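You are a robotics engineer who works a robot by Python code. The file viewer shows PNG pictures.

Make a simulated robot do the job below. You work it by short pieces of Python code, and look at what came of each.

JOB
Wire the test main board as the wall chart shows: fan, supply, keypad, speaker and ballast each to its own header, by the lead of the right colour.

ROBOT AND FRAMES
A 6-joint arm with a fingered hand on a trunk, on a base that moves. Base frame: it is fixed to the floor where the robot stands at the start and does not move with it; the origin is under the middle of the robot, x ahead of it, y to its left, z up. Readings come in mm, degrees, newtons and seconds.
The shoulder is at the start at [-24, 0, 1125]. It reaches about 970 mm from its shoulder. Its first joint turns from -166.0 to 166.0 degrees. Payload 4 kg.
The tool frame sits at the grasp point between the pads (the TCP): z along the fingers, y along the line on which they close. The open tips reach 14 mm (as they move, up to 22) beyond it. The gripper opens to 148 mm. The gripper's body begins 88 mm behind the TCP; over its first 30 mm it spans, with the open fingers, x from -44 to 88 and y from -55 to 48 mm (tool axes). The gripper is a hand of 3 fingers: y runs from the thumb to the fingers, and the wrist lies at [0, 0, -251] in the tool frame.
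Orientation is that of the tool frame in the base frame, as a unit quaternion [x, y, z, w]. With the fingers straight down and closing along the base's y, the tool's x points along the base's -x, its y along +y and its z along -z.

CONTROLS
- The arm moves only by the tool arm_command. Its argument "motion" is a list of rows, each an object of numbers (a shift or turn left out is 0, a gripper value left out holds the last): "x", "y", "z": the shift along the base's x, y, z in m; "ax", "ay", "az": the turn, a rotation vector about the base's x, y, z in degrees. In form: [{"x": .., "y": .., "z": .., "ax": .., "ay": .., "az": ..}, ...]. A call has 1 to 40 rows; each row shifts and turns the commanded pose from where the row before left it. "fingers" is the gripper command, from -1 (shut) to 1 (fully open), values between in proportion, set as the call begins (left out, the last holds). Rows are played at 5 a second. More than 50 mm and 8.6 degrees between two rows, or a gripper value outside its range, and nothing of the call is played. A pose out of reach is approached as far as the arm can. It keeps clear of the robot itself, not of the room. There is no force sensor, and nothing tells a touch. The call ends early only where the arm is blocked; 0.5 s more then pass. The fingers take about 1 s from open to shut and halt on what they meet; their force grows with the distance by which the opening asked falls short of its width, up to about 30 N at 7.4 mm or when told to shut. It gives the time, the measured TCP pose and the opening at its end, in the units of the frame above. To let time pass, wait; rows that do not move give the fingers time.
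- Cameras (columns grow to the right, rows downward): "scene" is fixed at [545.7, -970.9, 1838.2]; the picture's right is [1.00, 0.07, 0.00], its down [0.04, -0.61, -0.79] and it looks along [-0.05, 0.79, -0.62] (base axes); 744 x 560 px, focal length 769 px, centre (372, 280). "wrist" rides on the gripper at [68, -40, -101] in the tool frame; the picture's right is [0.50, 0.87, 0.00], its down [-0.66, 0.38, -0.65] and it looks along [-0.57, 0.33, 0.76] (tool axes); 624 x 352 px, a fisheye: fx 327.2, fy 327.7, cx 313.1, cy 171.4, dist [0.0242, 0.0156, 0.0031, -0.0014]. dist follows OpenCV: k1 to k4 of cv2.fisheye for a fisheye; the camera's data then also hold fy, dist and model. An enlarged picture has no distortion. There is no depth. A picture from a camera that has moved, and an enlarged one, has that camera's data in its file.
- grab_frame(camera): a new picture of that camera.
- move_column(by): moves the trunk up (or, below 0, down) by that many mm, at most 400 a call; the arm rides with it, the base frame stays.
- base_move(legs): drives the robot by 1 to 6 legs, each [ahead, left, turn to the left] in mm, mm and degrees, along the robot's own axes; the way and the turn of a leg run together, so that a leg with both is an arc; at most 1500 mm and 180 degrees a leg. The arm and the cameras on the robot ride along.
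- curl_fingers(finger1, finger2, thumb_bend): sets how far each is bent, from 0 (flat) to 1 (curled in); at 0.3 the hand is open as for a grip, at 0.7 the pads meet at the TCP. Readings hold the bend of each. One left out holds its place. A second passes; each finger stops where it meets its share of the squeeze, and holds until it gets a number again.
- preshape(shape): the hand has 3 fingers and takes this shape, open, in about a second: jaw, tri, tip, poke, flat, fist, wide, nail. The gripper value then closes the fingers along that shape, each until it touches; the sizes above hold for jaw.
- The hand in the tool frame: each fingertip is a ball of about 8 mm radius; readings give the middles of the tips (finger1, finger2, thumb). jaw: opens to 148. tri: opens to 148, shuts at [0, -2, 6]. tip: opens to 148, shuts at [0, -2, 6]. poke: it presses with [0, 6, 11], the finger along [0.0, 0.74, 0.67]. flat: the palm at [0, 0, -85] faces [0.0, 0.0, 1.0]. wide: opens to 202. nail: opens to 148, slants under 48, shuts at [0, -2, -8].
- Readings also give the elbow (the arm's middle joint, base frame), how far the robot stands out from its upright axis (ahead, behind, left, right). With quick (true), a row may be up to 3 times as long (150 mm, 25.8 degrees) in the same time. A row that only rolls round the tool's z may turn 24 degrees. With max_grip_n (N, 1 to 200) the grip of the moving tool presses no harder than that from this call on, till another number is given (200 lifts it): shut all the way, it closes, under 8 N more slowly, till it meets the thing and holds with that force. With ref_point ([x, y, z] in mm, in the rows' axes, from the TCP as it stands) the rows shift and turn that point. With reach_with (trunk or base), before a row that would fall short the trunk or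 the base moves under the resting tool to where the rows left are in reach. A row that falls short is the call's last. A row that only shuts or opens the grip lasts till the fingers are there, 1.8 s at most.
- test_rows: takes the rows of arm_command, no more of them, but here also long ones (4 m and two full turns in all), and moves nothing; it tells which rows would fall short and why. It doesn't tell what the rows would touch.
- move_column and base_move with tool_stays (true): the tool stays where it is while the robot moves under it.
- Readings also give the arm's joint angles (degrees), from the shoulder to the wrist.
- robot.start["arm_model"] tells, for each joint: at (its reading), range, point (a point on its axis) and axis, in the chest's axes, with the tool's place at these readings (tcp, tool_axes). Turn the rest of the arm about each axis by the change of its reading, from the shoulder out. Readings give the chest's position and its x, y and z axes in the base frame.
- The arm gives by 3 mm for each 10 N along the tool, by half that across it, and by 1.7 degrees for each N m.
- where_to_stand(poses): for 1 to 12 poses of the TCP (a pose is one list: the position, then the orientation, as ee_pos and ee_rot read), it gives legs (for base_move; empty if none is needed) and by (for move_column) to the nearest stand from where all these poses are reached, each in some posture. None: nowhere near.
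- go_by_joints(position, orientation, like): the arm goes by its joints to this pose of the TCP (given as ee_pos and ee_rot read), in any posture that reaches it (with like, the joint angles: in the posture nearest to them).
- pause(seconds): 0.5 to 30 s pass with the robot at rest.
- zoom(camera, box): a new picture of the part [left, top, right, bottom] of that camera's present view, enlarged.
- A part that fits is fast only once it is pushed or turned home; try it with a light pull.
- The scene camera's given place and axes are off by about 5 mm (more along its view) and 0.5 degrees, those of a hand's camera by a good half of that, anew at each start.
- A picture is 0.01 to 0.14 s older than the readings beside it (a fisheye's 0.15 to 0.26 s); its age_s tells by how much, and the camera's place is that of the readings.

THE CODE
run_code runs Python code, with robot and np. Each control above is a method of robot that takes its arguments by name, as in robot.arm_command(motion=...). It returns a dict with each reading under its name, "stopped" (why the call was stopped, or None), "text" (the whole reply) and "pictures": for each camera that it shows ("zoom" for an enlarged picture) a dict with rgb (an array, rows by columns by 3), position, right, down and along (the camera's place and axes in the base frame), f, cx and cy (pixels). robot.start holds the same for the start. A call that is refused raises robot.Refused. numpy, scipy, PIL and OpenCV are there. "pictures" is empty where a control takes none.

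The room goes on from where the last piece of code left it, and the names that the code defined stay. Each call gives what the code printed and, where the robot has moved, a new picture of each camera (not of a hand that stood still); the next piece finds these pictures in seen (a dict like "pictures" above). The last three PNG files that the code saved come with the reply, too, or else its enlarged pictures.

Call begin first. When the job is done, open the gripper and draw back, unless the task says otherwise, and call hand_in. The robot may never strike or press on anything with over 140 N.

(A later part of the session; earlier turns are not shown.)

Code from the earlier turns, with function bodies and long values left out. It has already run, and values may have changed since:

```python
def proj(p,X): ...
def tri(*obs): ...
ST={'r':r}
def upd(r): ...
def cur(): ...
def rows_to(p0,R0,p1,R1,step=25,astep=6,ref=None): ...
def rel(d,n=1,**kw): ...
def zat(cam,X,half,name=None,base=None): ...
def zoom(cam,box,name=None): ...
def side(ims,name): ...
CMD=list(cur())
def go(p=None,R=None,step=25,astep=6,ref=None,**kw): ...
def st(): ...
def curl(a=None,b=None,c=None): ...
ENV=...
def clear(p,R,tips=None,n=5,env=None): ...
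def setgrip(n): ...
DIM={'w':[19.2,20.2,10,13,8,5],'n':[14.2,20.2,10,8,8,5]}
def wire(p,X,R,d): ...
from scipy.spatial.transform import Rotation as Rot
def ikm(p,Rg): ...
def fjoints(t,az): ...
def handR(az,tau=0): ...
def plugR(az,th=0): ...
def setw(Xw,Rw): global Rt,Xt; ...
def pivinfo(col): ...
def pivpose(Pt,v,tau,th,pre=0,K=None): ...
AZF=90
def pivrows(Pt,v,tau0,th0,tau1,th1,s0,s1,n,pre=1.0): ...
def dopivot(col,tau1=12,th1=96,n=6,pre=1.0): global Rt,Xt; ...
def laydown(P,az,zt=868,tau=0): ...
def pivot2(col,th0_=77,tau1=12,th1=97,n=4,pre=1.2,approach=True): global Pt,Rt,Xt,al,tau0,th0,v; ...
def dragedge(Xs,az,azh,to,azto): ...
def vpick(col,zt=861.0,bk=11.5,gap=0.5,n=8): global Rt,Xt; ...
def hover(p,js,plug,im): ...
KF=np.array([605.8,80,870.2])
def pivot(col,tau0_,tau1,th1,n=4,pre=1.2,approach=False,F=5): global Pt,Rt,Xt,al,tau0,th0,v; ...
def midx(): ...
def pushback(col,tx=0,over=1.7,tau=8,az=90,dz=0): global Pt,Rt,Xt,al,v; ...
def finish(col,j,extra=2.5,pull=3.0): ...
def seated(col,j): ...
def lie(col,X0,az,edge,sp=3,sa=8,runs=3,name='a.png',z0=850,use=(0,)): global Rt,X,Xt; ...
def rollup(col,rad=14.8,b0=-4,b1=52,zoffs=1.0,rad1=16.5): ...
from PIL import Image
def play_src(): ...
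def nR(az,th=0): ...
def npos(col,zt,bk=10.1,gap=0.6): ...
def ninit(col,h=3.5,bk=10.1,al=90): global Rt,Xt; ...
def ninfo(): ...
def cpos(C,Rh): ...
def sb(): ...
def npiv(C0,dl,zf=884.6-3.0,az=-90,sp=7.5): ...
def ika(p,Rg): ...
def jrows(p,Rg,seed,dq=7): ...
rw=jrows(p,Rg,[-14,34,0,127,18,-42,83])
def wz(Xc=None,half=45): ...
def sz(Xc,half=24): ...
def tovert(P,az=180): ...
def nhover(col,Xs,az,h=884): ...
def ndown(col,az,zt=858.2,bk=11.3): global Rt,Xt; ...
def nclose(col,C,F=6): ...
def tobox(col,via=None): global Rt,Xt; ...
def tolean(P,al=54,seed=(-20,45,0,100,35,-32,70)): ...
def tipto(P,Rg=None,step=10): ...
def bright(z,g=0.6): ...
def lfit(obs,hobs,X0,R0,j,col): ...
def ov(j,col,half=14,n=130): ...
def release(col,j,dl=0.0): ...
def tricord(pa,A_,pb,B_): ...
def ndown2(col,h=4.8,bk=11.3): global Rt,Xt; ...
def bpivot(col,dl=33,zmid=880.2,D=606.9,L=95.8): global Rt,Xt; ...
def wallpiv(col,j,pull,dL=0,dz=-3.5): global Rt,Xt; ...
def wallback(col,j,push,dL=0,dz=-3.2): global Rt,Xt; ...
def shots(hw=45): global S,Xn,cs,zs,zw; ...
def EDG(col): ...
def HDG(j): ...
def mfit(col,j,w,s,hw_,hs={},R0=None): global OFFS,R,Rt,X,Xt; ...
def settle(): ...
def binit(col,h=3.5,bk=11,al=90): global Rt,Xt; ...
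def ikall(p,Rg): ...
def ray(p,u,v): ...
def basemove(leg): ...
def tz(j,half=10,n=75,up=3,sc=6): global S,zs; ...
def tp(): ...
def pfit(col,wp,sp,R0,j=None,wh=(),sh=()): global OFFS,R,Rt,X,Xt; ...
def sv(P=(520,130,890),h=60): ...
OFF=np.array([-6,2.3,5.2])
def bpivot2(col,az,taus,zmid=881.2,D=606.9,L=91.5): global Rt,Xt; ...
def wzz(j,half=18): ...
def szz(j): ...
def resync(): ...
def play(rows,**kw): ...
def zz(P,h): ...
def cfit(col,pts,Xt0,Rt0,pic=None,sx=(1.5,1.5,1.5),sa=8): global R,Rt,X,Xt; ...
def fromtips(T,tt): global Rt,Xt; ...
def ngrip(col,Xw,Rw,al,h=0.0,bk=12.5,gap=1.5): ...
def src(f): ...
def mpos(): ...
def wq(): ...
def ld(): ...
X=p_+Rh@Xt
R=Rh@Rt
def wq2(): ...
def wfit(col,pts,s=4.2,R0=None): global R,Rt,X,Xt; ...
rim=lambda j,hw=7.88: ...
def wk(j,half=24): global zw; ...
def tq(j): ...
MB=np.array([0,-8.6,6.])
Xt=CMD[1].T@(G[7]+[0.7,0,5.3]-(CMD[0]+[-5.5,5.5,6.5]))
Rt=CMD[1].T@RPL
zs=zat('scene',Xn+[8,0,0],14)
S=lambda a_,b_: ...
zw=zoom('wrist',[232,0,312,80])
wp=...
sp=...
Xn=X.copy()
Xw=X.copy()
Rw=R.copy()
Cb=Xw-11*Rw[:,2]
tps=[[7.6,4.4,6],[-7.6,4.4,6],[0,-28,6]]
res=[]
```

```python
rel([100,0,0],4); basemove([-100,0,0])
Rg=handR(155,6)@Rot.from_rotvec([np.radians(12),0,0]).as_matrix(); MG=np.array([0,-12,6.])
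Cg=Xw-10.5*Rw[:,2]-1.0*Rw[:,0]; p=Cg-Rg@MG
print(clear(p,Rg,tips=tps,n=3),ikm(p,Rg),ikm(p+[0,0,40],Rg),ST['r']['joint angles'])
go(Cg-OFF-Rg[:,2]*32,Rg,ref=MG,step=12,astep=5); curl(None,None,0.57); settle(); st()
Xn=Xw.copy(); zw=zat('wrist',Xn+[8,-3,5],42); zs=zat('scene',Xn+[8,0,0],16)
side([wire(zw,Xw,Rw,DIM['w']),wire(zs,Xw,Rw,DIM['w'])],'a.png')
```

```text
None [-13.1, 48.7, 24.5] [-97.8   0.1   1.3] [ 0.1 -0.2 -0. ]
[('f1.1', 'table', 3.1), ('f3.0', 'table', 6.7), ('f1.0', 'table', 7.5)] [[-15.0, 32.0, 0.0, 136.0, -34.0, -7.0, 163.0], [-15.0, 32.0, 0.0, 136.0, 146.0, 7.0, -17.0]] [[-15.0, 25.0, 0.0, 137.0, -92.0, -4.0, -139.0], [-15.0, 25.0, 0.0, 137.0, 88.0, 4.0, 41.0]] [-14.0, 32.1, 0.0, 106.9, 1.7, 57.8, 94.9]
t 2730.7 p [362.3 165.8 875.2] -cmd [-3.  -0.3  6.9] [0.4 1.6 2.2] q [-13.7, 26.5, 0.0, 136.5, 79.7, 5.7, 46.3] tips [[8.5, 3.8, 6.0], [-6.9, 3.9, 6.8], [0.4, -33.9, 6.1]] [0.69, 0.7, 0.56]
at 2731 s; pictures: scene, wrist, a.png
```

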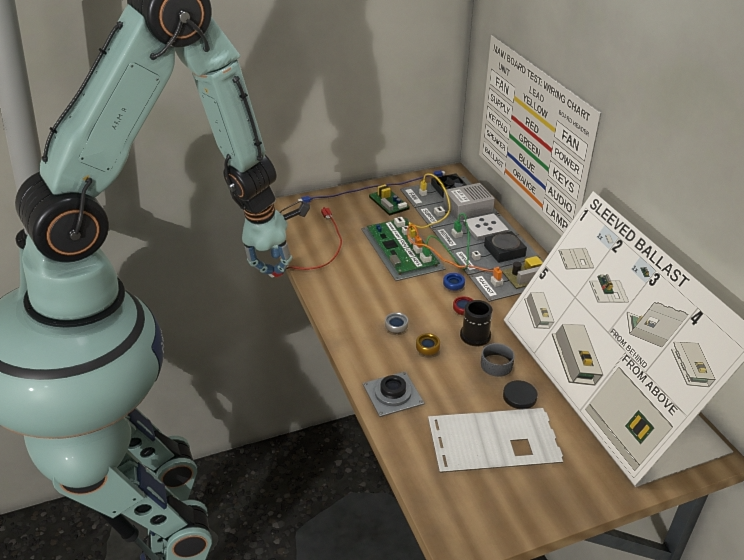

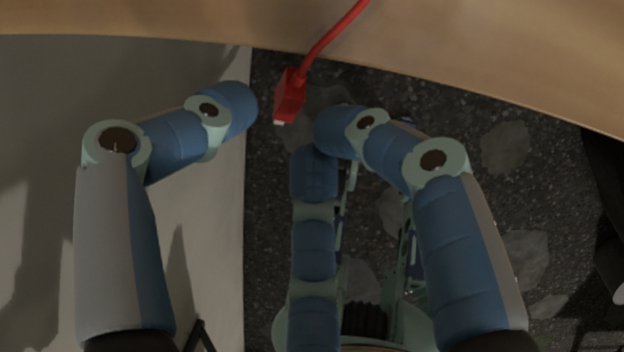

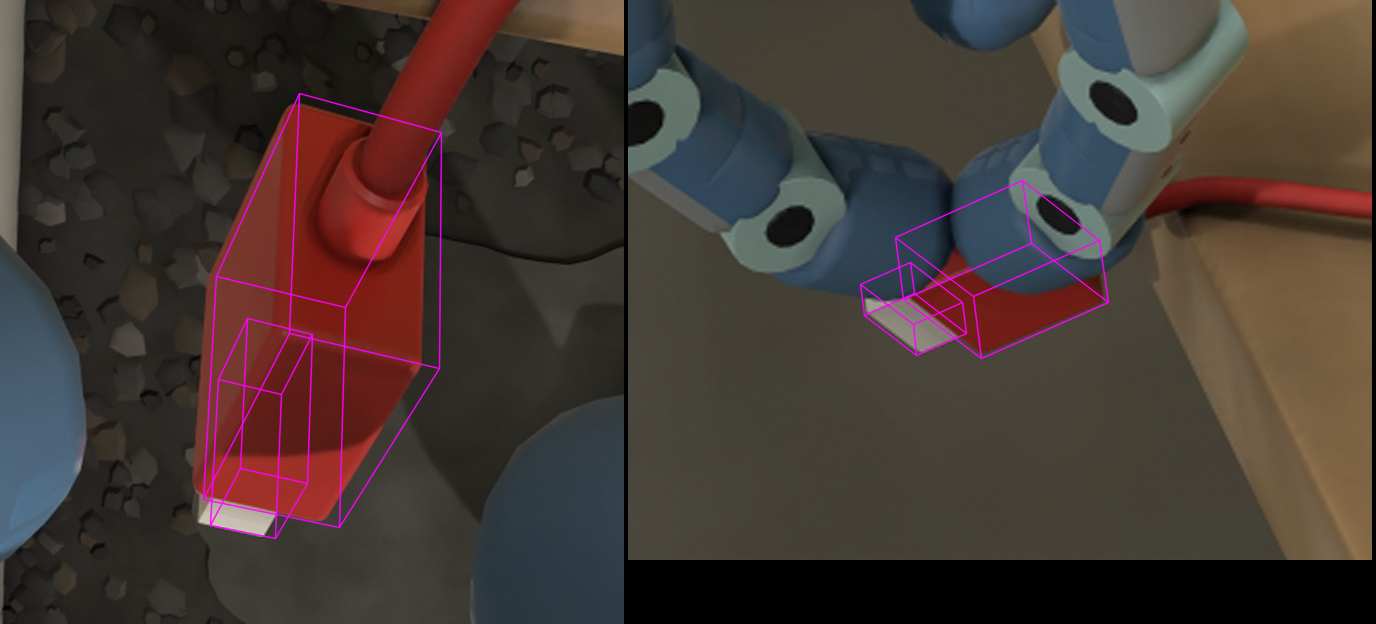

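```python
rel([0,0,30],3); rel([90,0,0],8); basemove([-90,0,0]); st()
go(Cg-OFF-Rg[:,2]*30,Rg,ref=MG,step=10,astep=5); settle(); st()
zw=zat('wrist',Xn+[8,-3,5],42); Image.fromarray(wire(zw,Xw,Rw,DIM['w'])).save('a.png'); print(ikm(p,Rg))
```

```text
None [-91.8, 13.8, 24.8] [-89.6   0.7   1.7] [-0.1 -0.1  0.2]
t 2735.3 p [361.9 167.9 904.8] -cmd [-3.9  1.1  4.8] [0.4 1.6 2.2] q [-11.2, 28.1, 0.0, 120.5, 22.1, 16.8, 102.2] tips [[8.5, 3.8, 6.0], [-6.9, 3.9, 6.8], [0.4, -33.9, 6.1]] [0.69, 0.7, 0.56]
t 2736.9 p [359.9 167.6 869.6] -cmd [-5.8  1.2  3.3] [0.4 1.5 2.4] q [-11.0, 32.8, 0.0, 120.3, 29.5, 12.9, 94.4] tips [[8.5, 3.8, 6.0], [-6.9, 3.9, 6.8], [0.4, -33.9, 6.1]] [0.69, 0.7, 0.56]
[[-12.0, 37.0, 0.0, 120.0, 40.0, 8.0, 87.0]]
at 2737 s; pictures: scene, wrist, a.png
```

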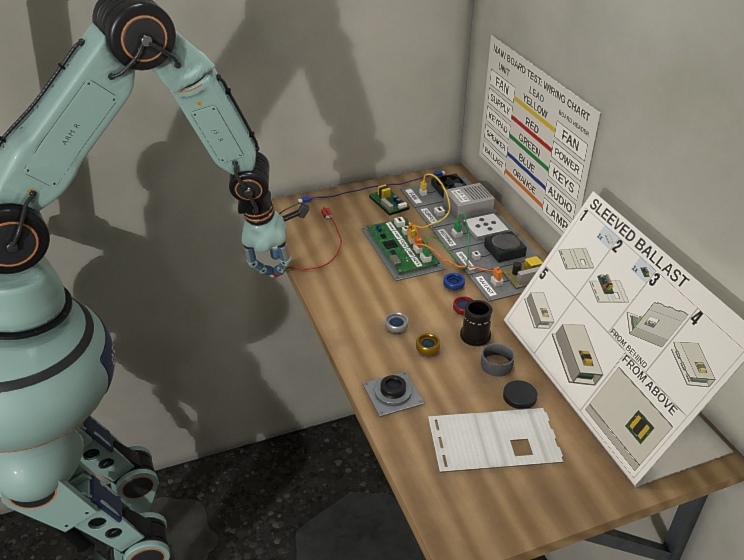

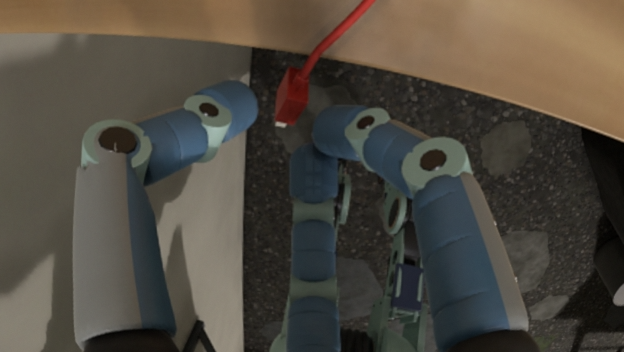

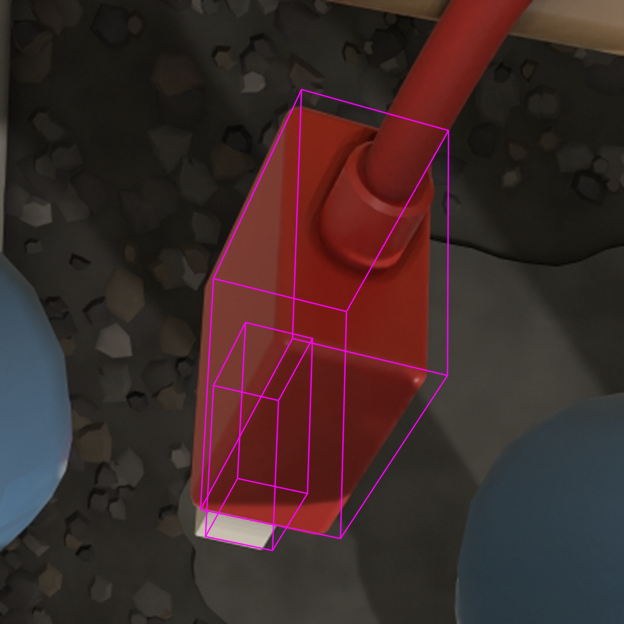

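```python
p_,R_=cur(); CMD[1]=Rot.from_rotvec(np.radians([0.3,0,-0.6])).as_matrix()@R_
O2=np.array([-5.3,1.2,4.0]); MG=np.array([0,-12.,6.])
go(Cg-O2-Rg[:,2]*12,Rg,ref=MG,step=6,astep=3); go(Cg-O2,Rg,ref=MG,step=4); settle(); st(); ld()
setw(Xw,Rw); print(((np.array(ST['r']['fingertips'])-Xt)@Rt).round(1))
zw=zoom('wrist',[235,80,335,180]); zs=zat('scene',Xn+[8,0,0],16)
side([wire(zw,Xw,Rw,DIM['w']),wire(zs,Xw,Rw,DIM['w'])],'a.png')
```

```text
t 2739.5 p [366.5 173.4 842.4] -cmd [-3.9  1.5  4.1] [-0.   0.4  0.3] q [-12.1, 36.9, 0.0, 119.5, 37.5, 8.3, 88.8] tips [[8.5, 3.8, 6.0], [-6.9, 3.9, 6.8], [0.4, -33.9, 6.1]] [0.69, 0.7, 0.56]
[-3.9  1.5  4.1] [[373.7, 167.3, 836.6], [359.9, 173.7, 834.3], [381.1, 204.5, 843.4]] [[8.5, 3.8, 6.0], [-6.9, 3.9, 6.8], [0.4, -33.9, 6.1]]
[[ -1.   16.4 -17.3]
 [ -5.5  13.6  -2.8]
 [  5.  -21.6 -14.5]]
at 2740 s; pictures: scene, wrist, a.png
```

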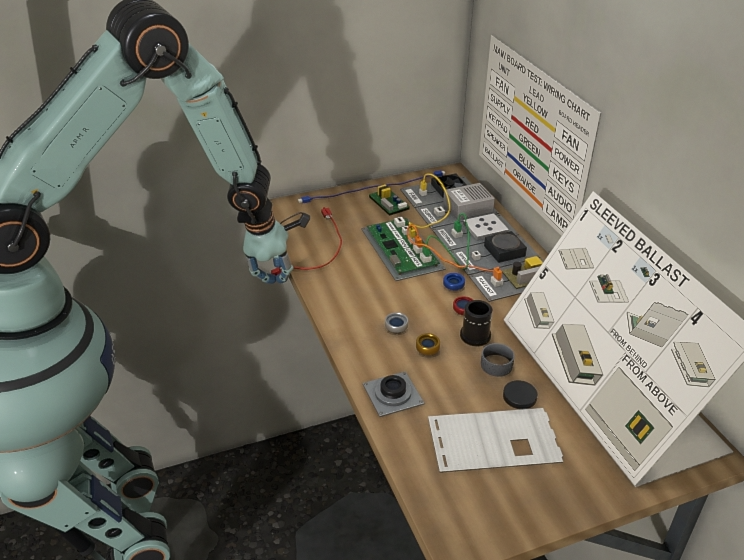

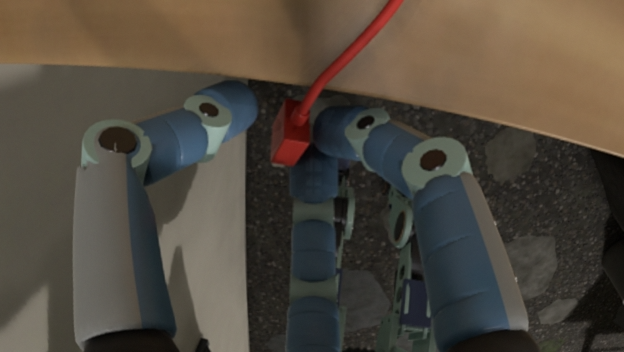

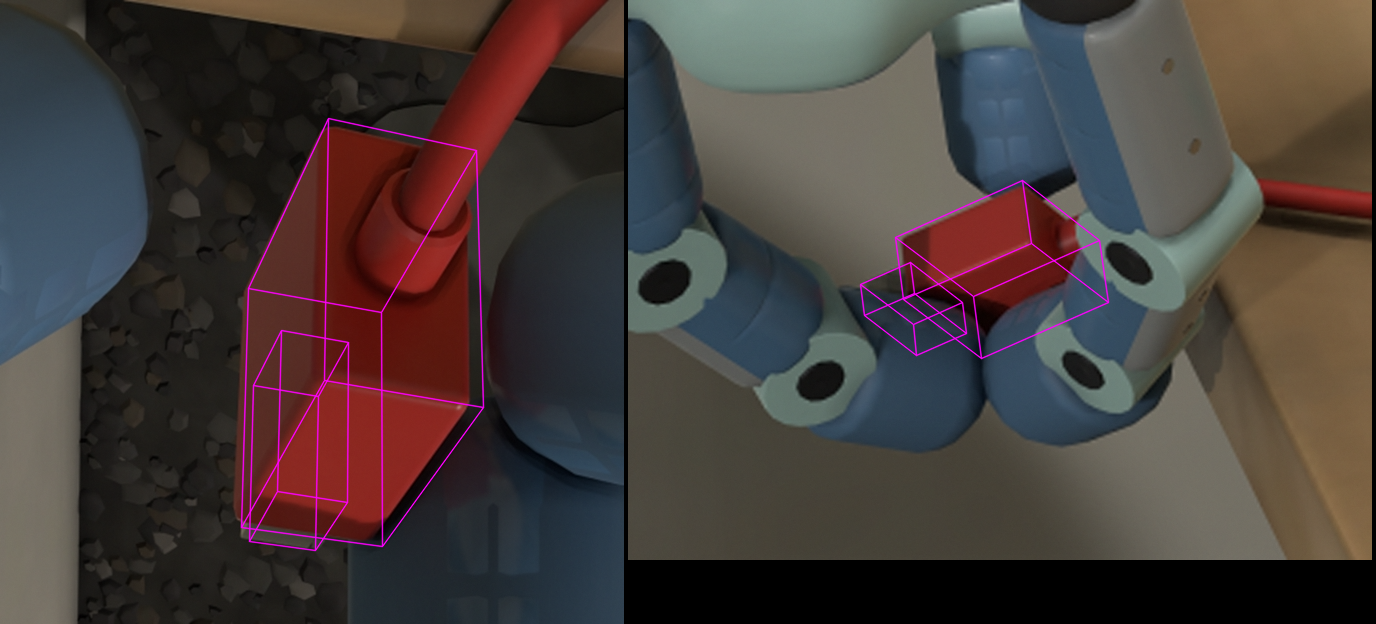

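```python
rel(CMD[1]@[1.0,-2.0,0.3]); settle(); ims=[wq()]
curl(0.70,0.70,0.62); setgrip(8); curl(0.70,0.70,0.75); settle(); ld(); ims+=[wq()]
side(ims+[sv(Xw,16)],'a.png'); print(ST['r']['bend'])
```

```text
[-4.7  0.1  4.3] [[373.0, 167.1, 836.8], [360.8, 173.8, 835.6], [375.7, 190.4, 838.7]] [[7.0, 4.7, 6.0], [-6.9, 3.7, 6.0], [-0.1, -17.7, 8.0]]
[0.7, 0.7, 0.67]
at 2744 s; pictures: scene, wrist, a.png
```

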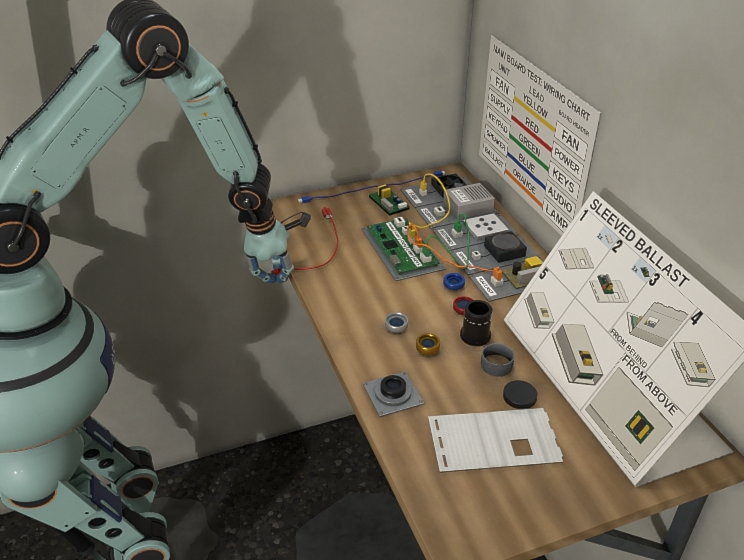

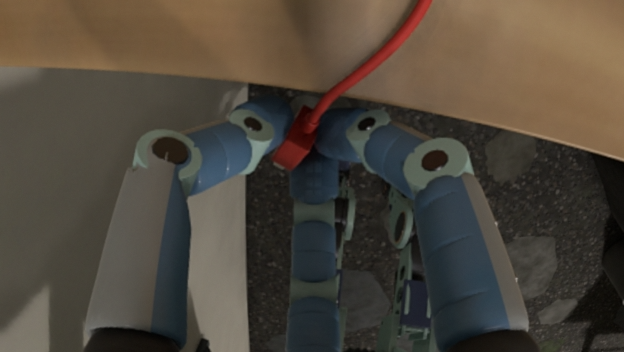

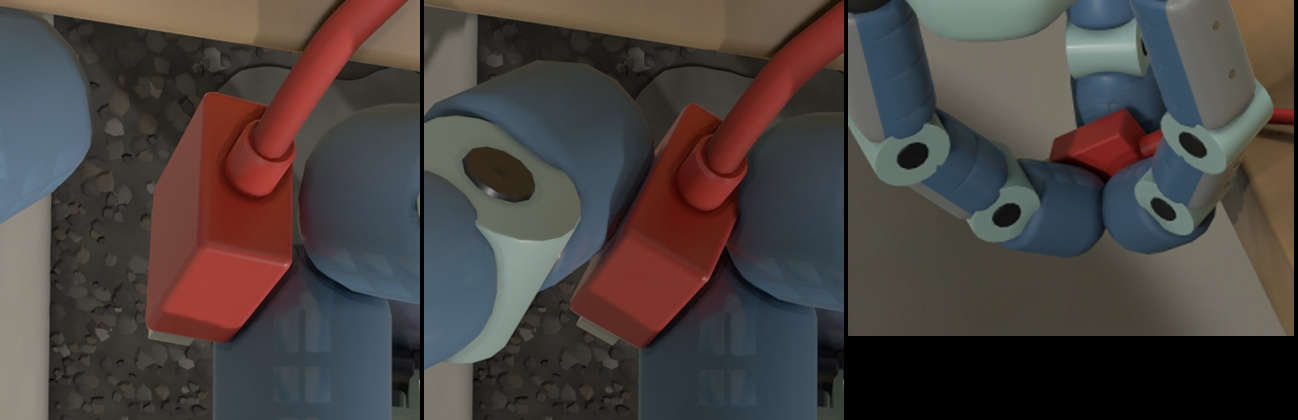

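```python
rel([-3,0,12],3); rel([0,0,40],4); settle(); ims=[wq()]
go([540,170,940],handR(160,0),ref=MB,step=15,astep=4); settle(); ims+=[wq()]
p0,R0=cur(); r=upd(robot.base_move(legs=[[262,0,0]],tool_stays=True)); print(r['stopped'],r['robot x, y, heading']); settle(); st(); ims+=[wq()]
side(ims,'a.png')
```

```text
None [147.3, 120.8, 24.8]
t 2756.4 p [536.3 162.2 951.7] -cmd [-0.8  0.2  5.7] [-0.1  0.4 -0.1] q [-18.4, 17.3, 0.0, 127.7, -3.5, 30.0, 130.9] tips [[7.0, 4.7, 6.0], [-6.9, 3.7, 6.0], [-0.1, -17.7, 8.0]] [0.7, 0.7, 0.67]
at 2756 s; pictures: scene, wrist, a.png
```

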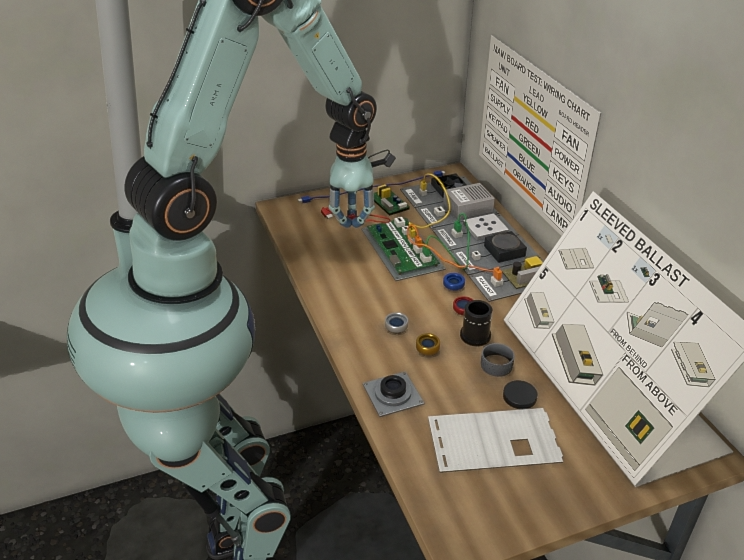

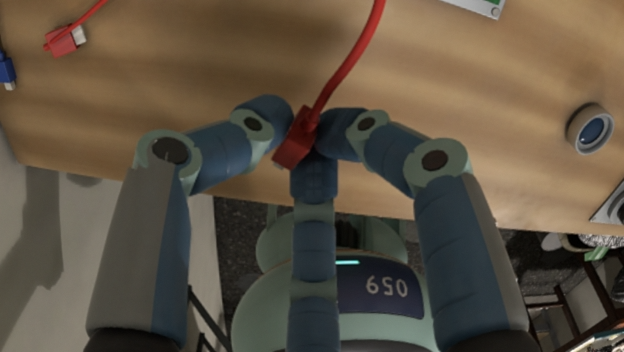

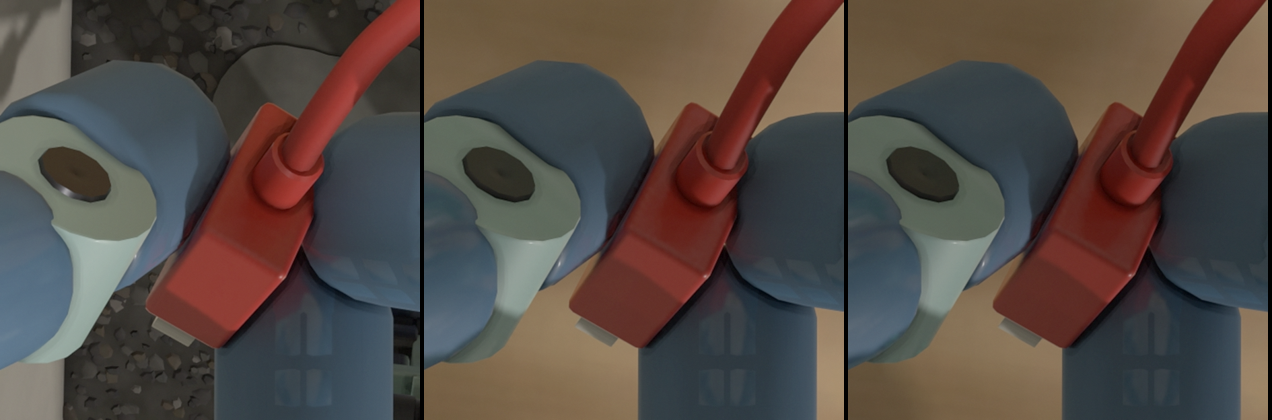

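```python
resync(); go([590,130,935],handR(215,0),ref=MB,step=15,astep=7); go(np.array([606,125,915.])-OFF,handR(-90,0),ref=MB,step=15,astep=7); settle(); st()
Rt=handR(0,0).T@plugR(0,24); Xt=np.array([0,-7.5,6])+11*Rt[:,2]
p_,Rh=cur(); Xn=p_+Rh@Xt
zw=zoom('wrist',[250,90,340,180]); Image.fromarray(bright(zw,0.7)).save('a.png')
def sshot(Xc,half=14,n=(170,130),sc=2.5,name='b.png'):
    global zs,S
    zs=zat('scene',Xc,half); u,v=proj(zs,Xc)[0].astype(int); c0=(u-n[0],v-n[1]); S=lambda a_,b_:(c0[0]+a_/sc,c0[1]+b_/sc)
    Image.fromarray(bright(zs,0.8)[c0[1]:c0[1]+2*n[1],c0[0]:c0[0]+2*n[0]]).resize((int(2*n[0]*sc),int(2*n[1]*sc)),Image.BICUBIC).save(name)
sshot(Xn+[0,4,2],n=(130,150))
```

```text
t 2761.4 p [612.3 127.2 920.6] -cmd [-8.3  4.5  4.8] [ 0.5 -0.2  0.4] q [-10.6, 27.3, 0.0, 115.7, -1.2, 31.1, 10.6] tips [[7.0, 4.7, 6.0], [-6.9, 3.7, 6.0], [-0.1, -17.7, 8.0]] [0.7, 0.7, 0.67]
at 2761 s; pictures: scene, wrist, a.png, b.png
```

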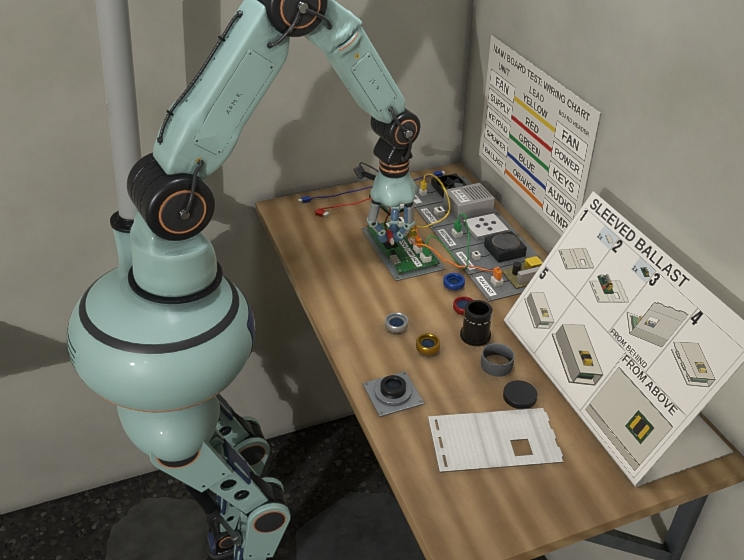

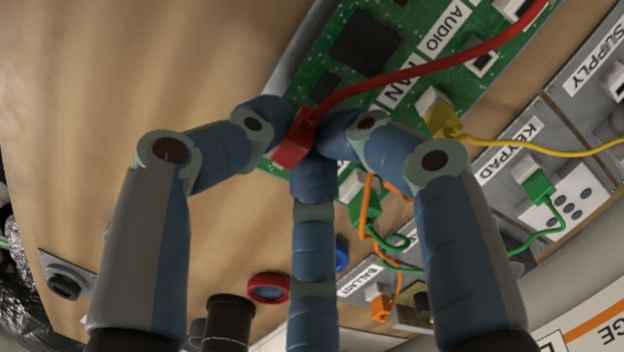

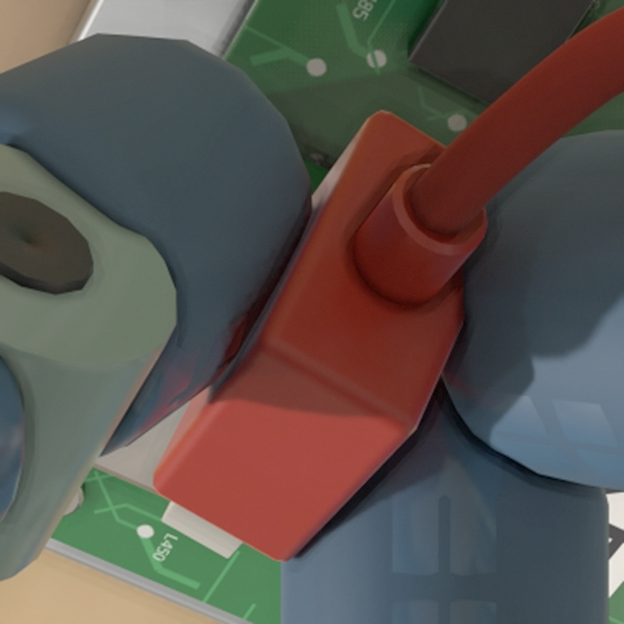

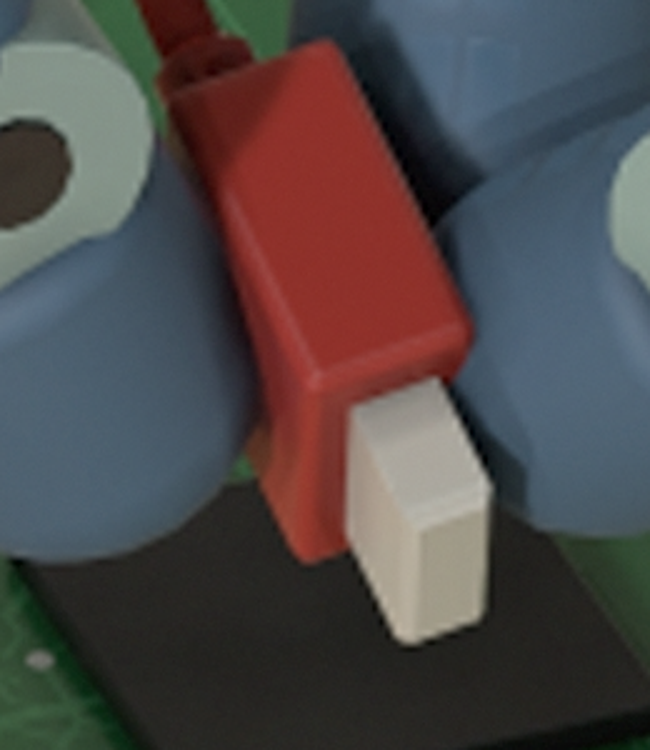

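```python
wp=[((9.6,-5,-20.2),(376,104)),((-9.6,-5,-20.2),(256,345)),((-9.6,5,-20.2),(419,431)),((-9.6,-5,0),(148,490)),((-9.6,5,0),(288,565)),((-6.5,-2.5,8),(162,521)),((-6.5,2.5,8),(230,557))]
sp=[((-9.6,-5,-20.2),(167,95)),((-9.6,5,-20.2),(333,35)),((-9.6,-5,0),(311,386)),((-9.6,5,0),(476,328)),((9.6,-5,0),(302,569)),((-6.5,-2.5,8),(412,522)),((-6.5,2.5,8),(494,492)),((6.5,-2.5,8),(402,650))]
pfit('red',wp,sp,Rh@Rt); print(Xt,Rt.round(2).tolist(),(X-p_)@Rh)
Pt,v,al=pivinfo('red'); print(Pt,v,al)
AZF=-90; KF=np.array([606.5,108,871.5])
for tau,th in ((40,40+90-al),(25,75),(10,85),(0,90)):
    pp,Rr=pivpose(Pt,v,tau,th); print(tau,th,pp,clear(pp,Rr,n=3),ikm(pp,Rr))
```

```text
res [ 0.5 -1.2  0.7 -0.9 -0.4  0.2 -0.2  0.3 -0.1  0.9  0.1  0.3 -0.3  0.4 -1.4 -1.8 -0.  -2.  -0.2  0.9  1.5  0.2 -0.8  1.  -0.1  1.   0.9  0.8  0.1  0.2] cam [ 1.1  1.5  1.9 -0.1 -0.1 -0.2]
X [606.7 116.4 909.5] tips [[2.8, 12.6, -19.7], [-2.7, 11.7, -6.9], [-1.3, -9.8, -13.6]] alpha 67.3
[-12.2  -7.1  12.9] [[0.39, -0.0, -0.92], [0.14, 0.99, 0.05], [0.91, -0.15, 0.38]] [-10.9  -5.8  11. ]
[-0.1 -8.   6.5] [-5.2  0.  21.6] 67.34415086014492
40 62.65584913985508 [614.5 118.5 893.3] [('f2.0', 'usb', 2.9), ('f2.1', 'usb', 6.0), ('f2.1', 'pcb', 9.8)] [[11.0, 39.0, 0.0, 114.0, 59.0, 49.0, -62.0], [11.0, 39.0, 0.0, 114.0, -121.0, -49.0, 118.0]]
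25 75 [614.5 116.  896.9] [('f2.0', 'usb', 6.4), ('f3.0', 'usb', 10.2), ('f2.1', 'usb', 12.5)] [[4.0, 33.0, 0.0, 116.0, 46.0, 36.0, -45.0], [4.0, 33.0, 0.0, 116.0, -134.0, -36.0, 135.0]]
10 85 [614.5 114.1 899. ] [('f2.0', 'usb', 8.9), ('f3.0', 'usb', 9.4), ('f1.0', 'usb', 15.9)] [[-4.0, 30.0, 0.0, 117.0, 21.0, 29.0, -15.0]]
0 90 [614.5 113.4 899.6] [('f3.0', 'usb', 9.1), ('f2.0', 'usb', 10.5), ('f1.0', 'usb', 14.4)] [[-9.0, 30.0, 0.0, 116.0, -2.0, 29.0, 10.0]]
at 2761 s; pictures: none, as the robot has not moved
```

```python
Xt=(X-p_)@Rh; O3=np.array([-7.5,4.0,4.6]); Pt,v,al=pivinfo('red'); KF=np.array([606.5,108,870.5]); Kc=KF-O3
setgrip(6); th0=40+90-al
p1,R1=pivpose(Pt,v,40,th0,-6,Kc); go(p1+[0,0,18],R1,step=10,astep=5); go(p1,R1,step=4); go(*pivpose(Pt,v,40,th0,-1.0,Kc),step=2); settle(); ld(); ims=[wq()]; ims2=[sv((606,110,880),20)]
def pv(t0,h0,t1,h1,n,pre):
    for s in np.linspace(0,1,n+1)[1:]:
        pp,Rr=pivpose(Pt,v,t0+(t1-t0)*s,h0+(h1-h0)*s,pre,Kc); rw.extend(rows_to(cp[0],cp[1],pp,Rr,20,8.3)); cp[:]=[pp,Rr]
rw=[]; cp=[CMD[0].copy(),CMD[1].copy()]; pv(40,th0,20,77,5,1.5); play(rw); settle(); ld(); ims+=[wq()]; ims2+=[sv((606,110,880),20)]
side(ims,'a.png'); side(ims2,'b.png')
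```

```text
[-6.7  2.9  6.1] [[618.3, 128.8, 891.1], [618.0, 117.4, 882.1], [595.2, 123.6, 884.2]] [[7.4, 4.6, 6.9], [-7.1, 4.1, 6.5], [-0.7, -18.6, 8.8]]
[-6.5  2.9  4.6] [[615.9, 123.7, 891.0], [617.4, 109.9, 886.9], [597.9, 116.3, 886.2]] [[8.1, 2.0, 6.5], [-6.3, 3.4, 5.6], [-0.4, -16.1, 8.4]]
at 2769 s; pictures: scene, wrist, a.png, b.png
```

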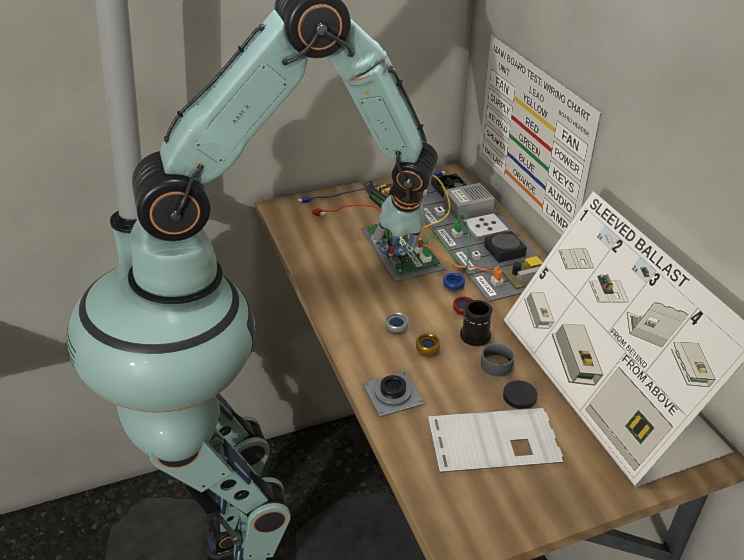

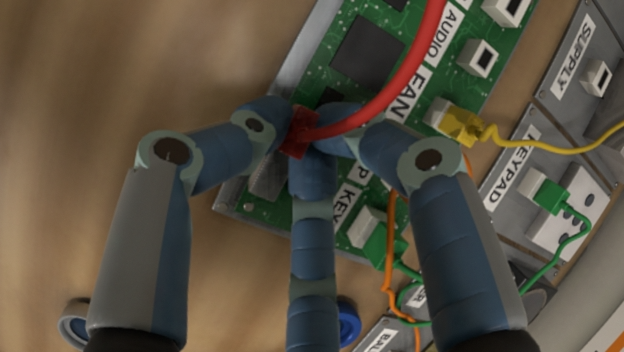

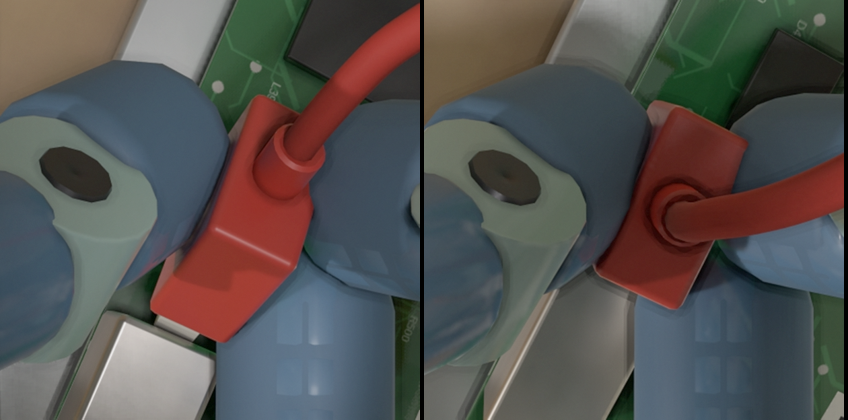

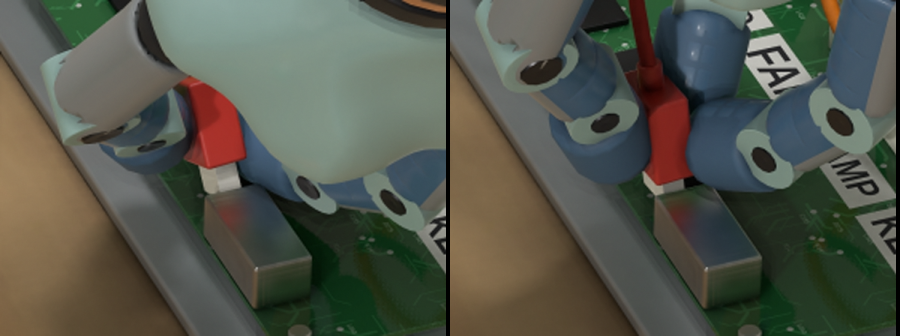

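```python
rw=[]; cp=[CMD[0].copy(),CMD[1].copy()]; pv(20,77,-2,90,5,1.5); play(rw); settle(); ld(); ims=[wq(),sv((606,110,880),20)]
rel([0,5,1],2); rel([0,0,22],3); settle(); ld()
Rt=handR(0,0).T@plugR(0,88); Xt=np.array([0,-7.5,6])+13*Rt[:,2]; p_,Rh=cur(); Xn=p_+Rh@Xt
zw=zoom('wrist',[250,75,350,175]); Image.fromarray(bright(zw,0.7)).save('a.png'); sshot(Xn+[0,0,6],n=(130,150)); side(ims,'c.png')
```

```text
[-6.1  5.4  5.8] [[616.3, 122.4, 890.9], [617.8, 108.0, 892.3], [598.0, 113.9, 889.9]] [[8.1, 2.0, 6.5], [-6.3, 3.4, 5.6], [-0.2, -16.4, 7.8]]
[-6.2  2.6  6.4] [[616.2, 124.6, 914.5], [617.7, 110.2, 915.9], [597.9, 116.1, 913.5]] [[8.1, 2.0, 6.5], [-6.3, 3.4, 5.6], [-0.2, -16.4, 7.8]]
at 2774 s; pictures: scene, wrist, a.png, b.png, c.png
```

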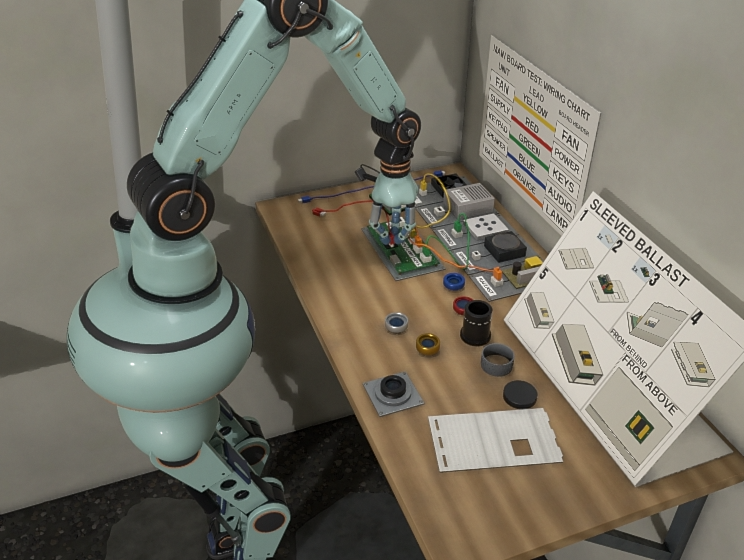

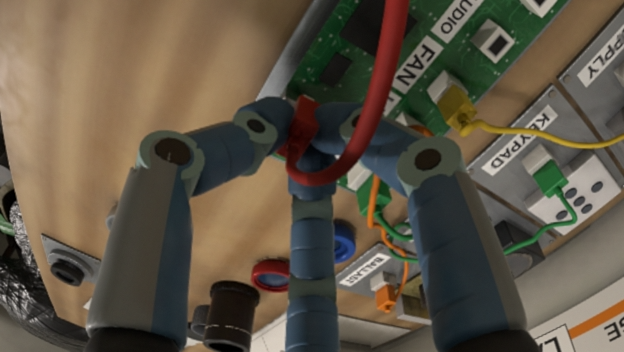

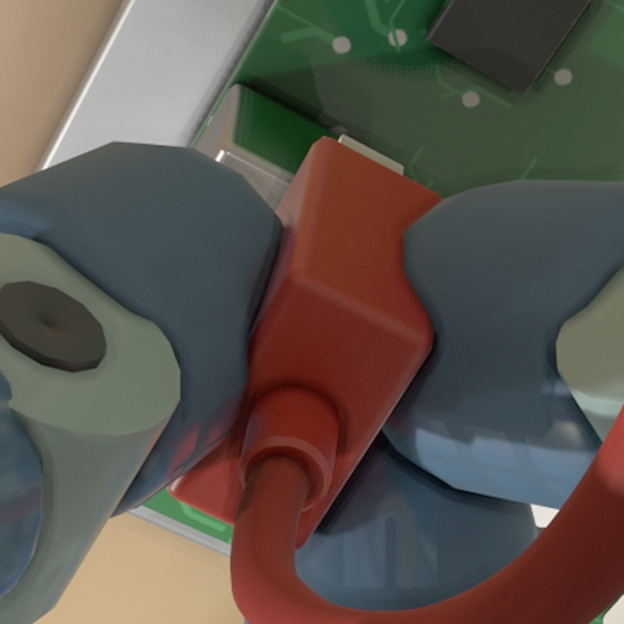

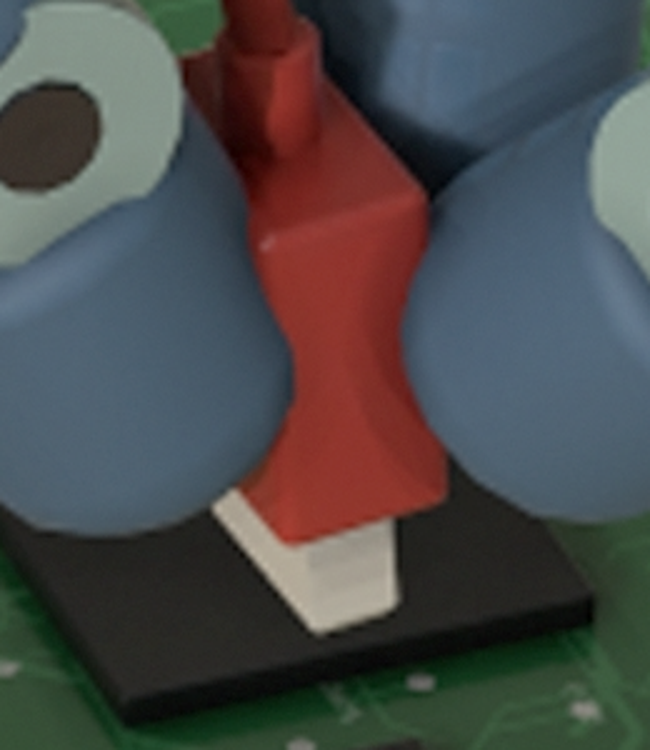

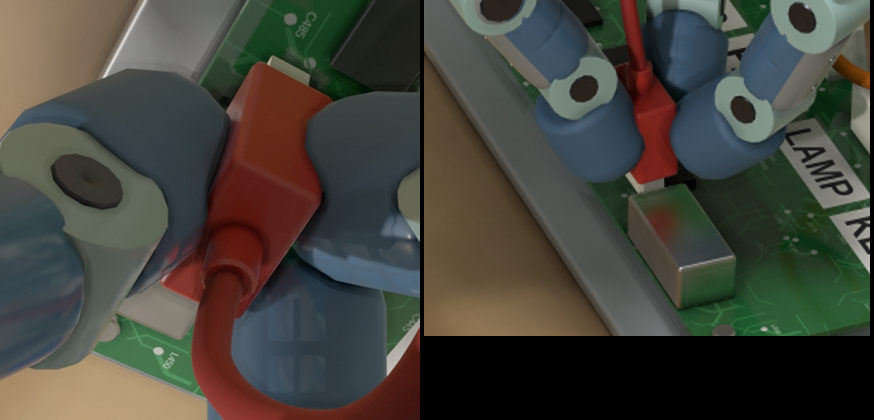

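```python
ims=[wq()]
setgrip(13); curl(0.70,0.70,0.75); settle(); ld(); ims+=[wq()]
setgrip(21); curl(0.70,0.70,0.75); settle(); ld(); ims+=[wq()]
p_,Rh=cur(); Xn=p_+Rh@Xt
zw=zoom('wrist',[250,75,350,175]); Image.fromarray(bright(zw,0.7)).save('a.png'); sshot(Xn+[0,0,6],n=(130,150)); side(ims,'c.png')
```

```text
[-6.2  2.6  6.3] [[621.4, 123.2, 915.1], [620.0, 107.7, 915.5], [602.1, 115.5, 914.1]] [[6.6, 7.2, 5.9], [-8.8, 5.6, 6.0], [-0.9, -12.2, 7.1]]
[-6.2  2.6  6.3] [[626.4, 125.3, 913.2], [627.3, 110.0, 914.4], [608.9, 117.1, 917.2]] [[8.8, 12.2, 7.7], [-6.6, 13.0, 7.1], [0.6, -5.4, 4.0]]
at 2779 s; pictures: scene, wrist, a.png, b.png, c.png
```

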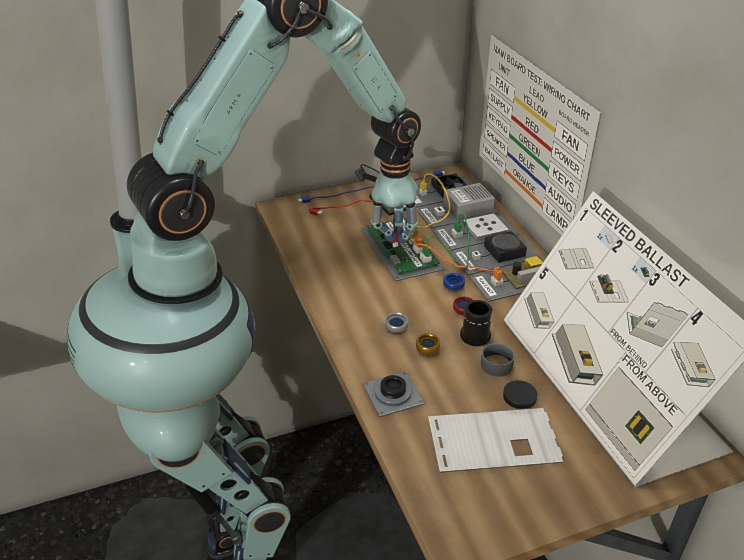

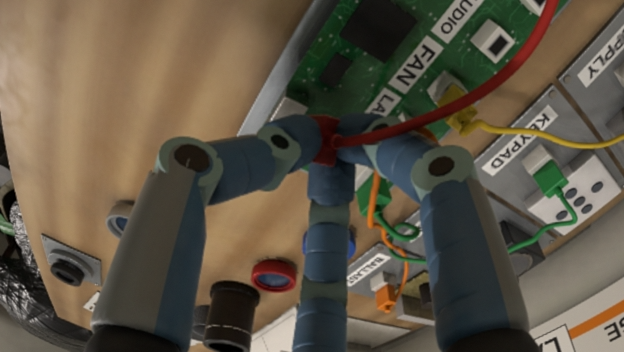

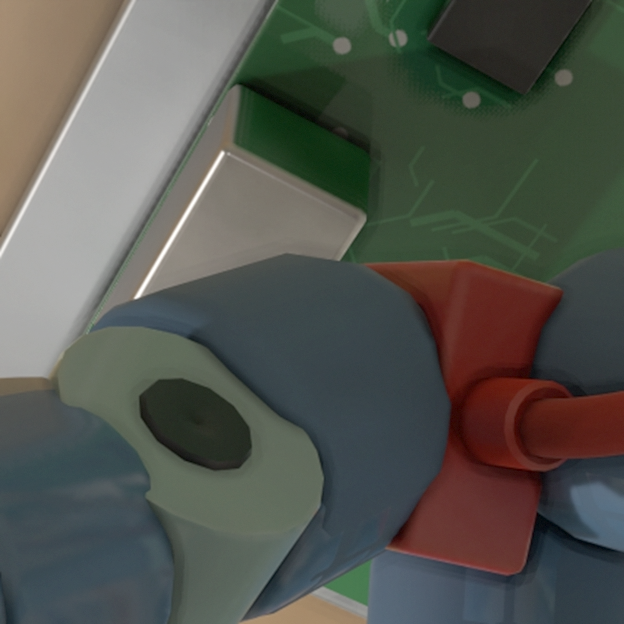

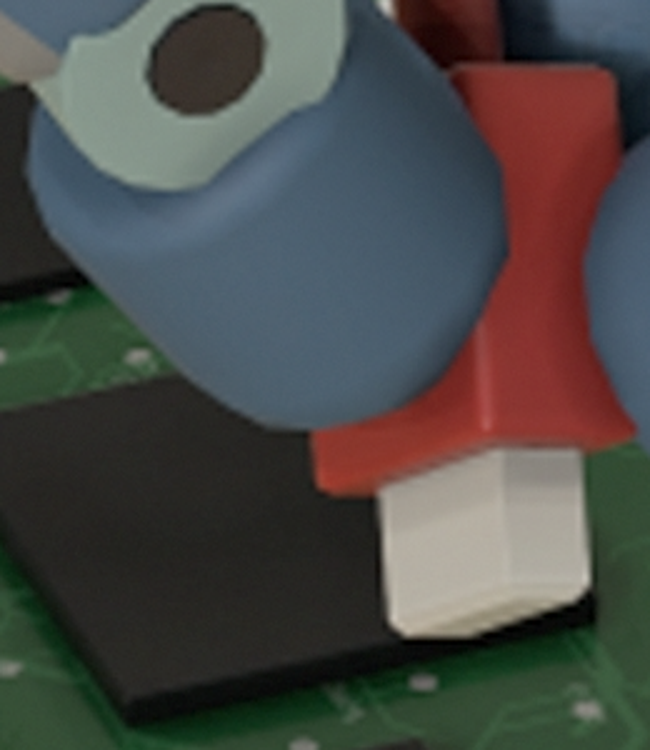

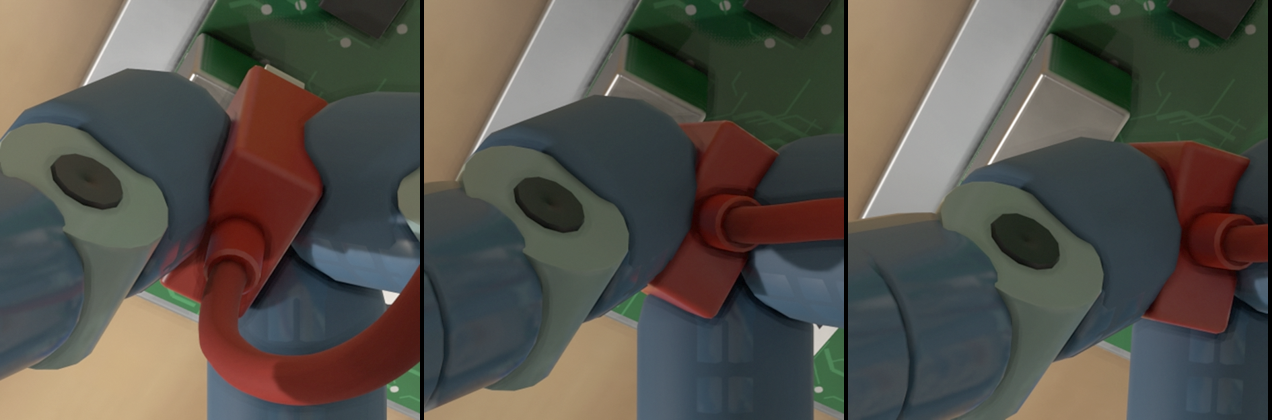

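```python
wp=[((9.6,-5,-20.2),(460,257)),((9.6,5,-20.2),(566,288)),((-9.6,5,-20.2),(526,578)),((-9.6,-5,-20.2),(385,548))]
sp=[((-9.6,-5,-20.2),(446,64)),((-9.6,5,-20.2),(614,63)),((-9.6,-5,0),(487,440)),((-9.6,5,0),(642,436)),((9.6,-5,0),(316,494)),((-6.5,-2.5,8),(508,604)),((-6.5,2.5,8),(592,594)),((6.5,-2.5,8),(388,640))]
Xn=p_+Rh@[-7,0,17]
pfit('red',wp,sp,plugR(-80,55)); Xn=X.copy(); pfit('red',wp,sp,R.copy()); print(Xt,Rt.round(2).tolist())
side([wire(zw,zw['tool'][0]+zw['tool'][1]@Xt,R,DIM['w']),wire(zs,X,R,DIM['w'])],'a.png'); print(ST['r']['bend'])
```

```text
res [-2.4 -0.9  3.5  0.9 -1.8 -0.4  0.9  0.4  0.6 -0.7 -0.  -0.6 -0.5 -0.2  1.2  0.3 -1.8  1.4  0.4 -0.9  0.1  0.7  0.2  0.1] cam [ 0.8  0.5  0.9 -0.1 -0.1 -0.1]
X [613.1 110.  904.2] tips [[2.9, 11.5, -20.3], [-9.4, 11.4, -11.0], [-2.0, -6.8, -14.9]] alpha 40.9
res [-2.4 -0.9  3.5  0.9 -1.8 -0.4  0.9  0.4  0.6 -0.8 -0.  -0.6 -0.5 -0.2  1.2  0.3 -1.8  1.4  0.3 -0.9  0.   0.7  0.2  0.1] cam [ 0.8  0.6  0.9 -0.1 -0.1 -0.1]
X [613.1 110.  904.2] tips [[2.9, 11.5, -20.4], [-9.4, 11.4, -11.0], [-2.0, -6.8, -14.9]] alpha 41.0
[-7.2 -1.7 18.1] [[0.76, 0.05, -0.65], [-0.21, 0.96, -0.17], [0.62, 0.26, 0.74]]
[0.67, 0.67, 0.71]
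at 2779 s; pictures: a.png
```

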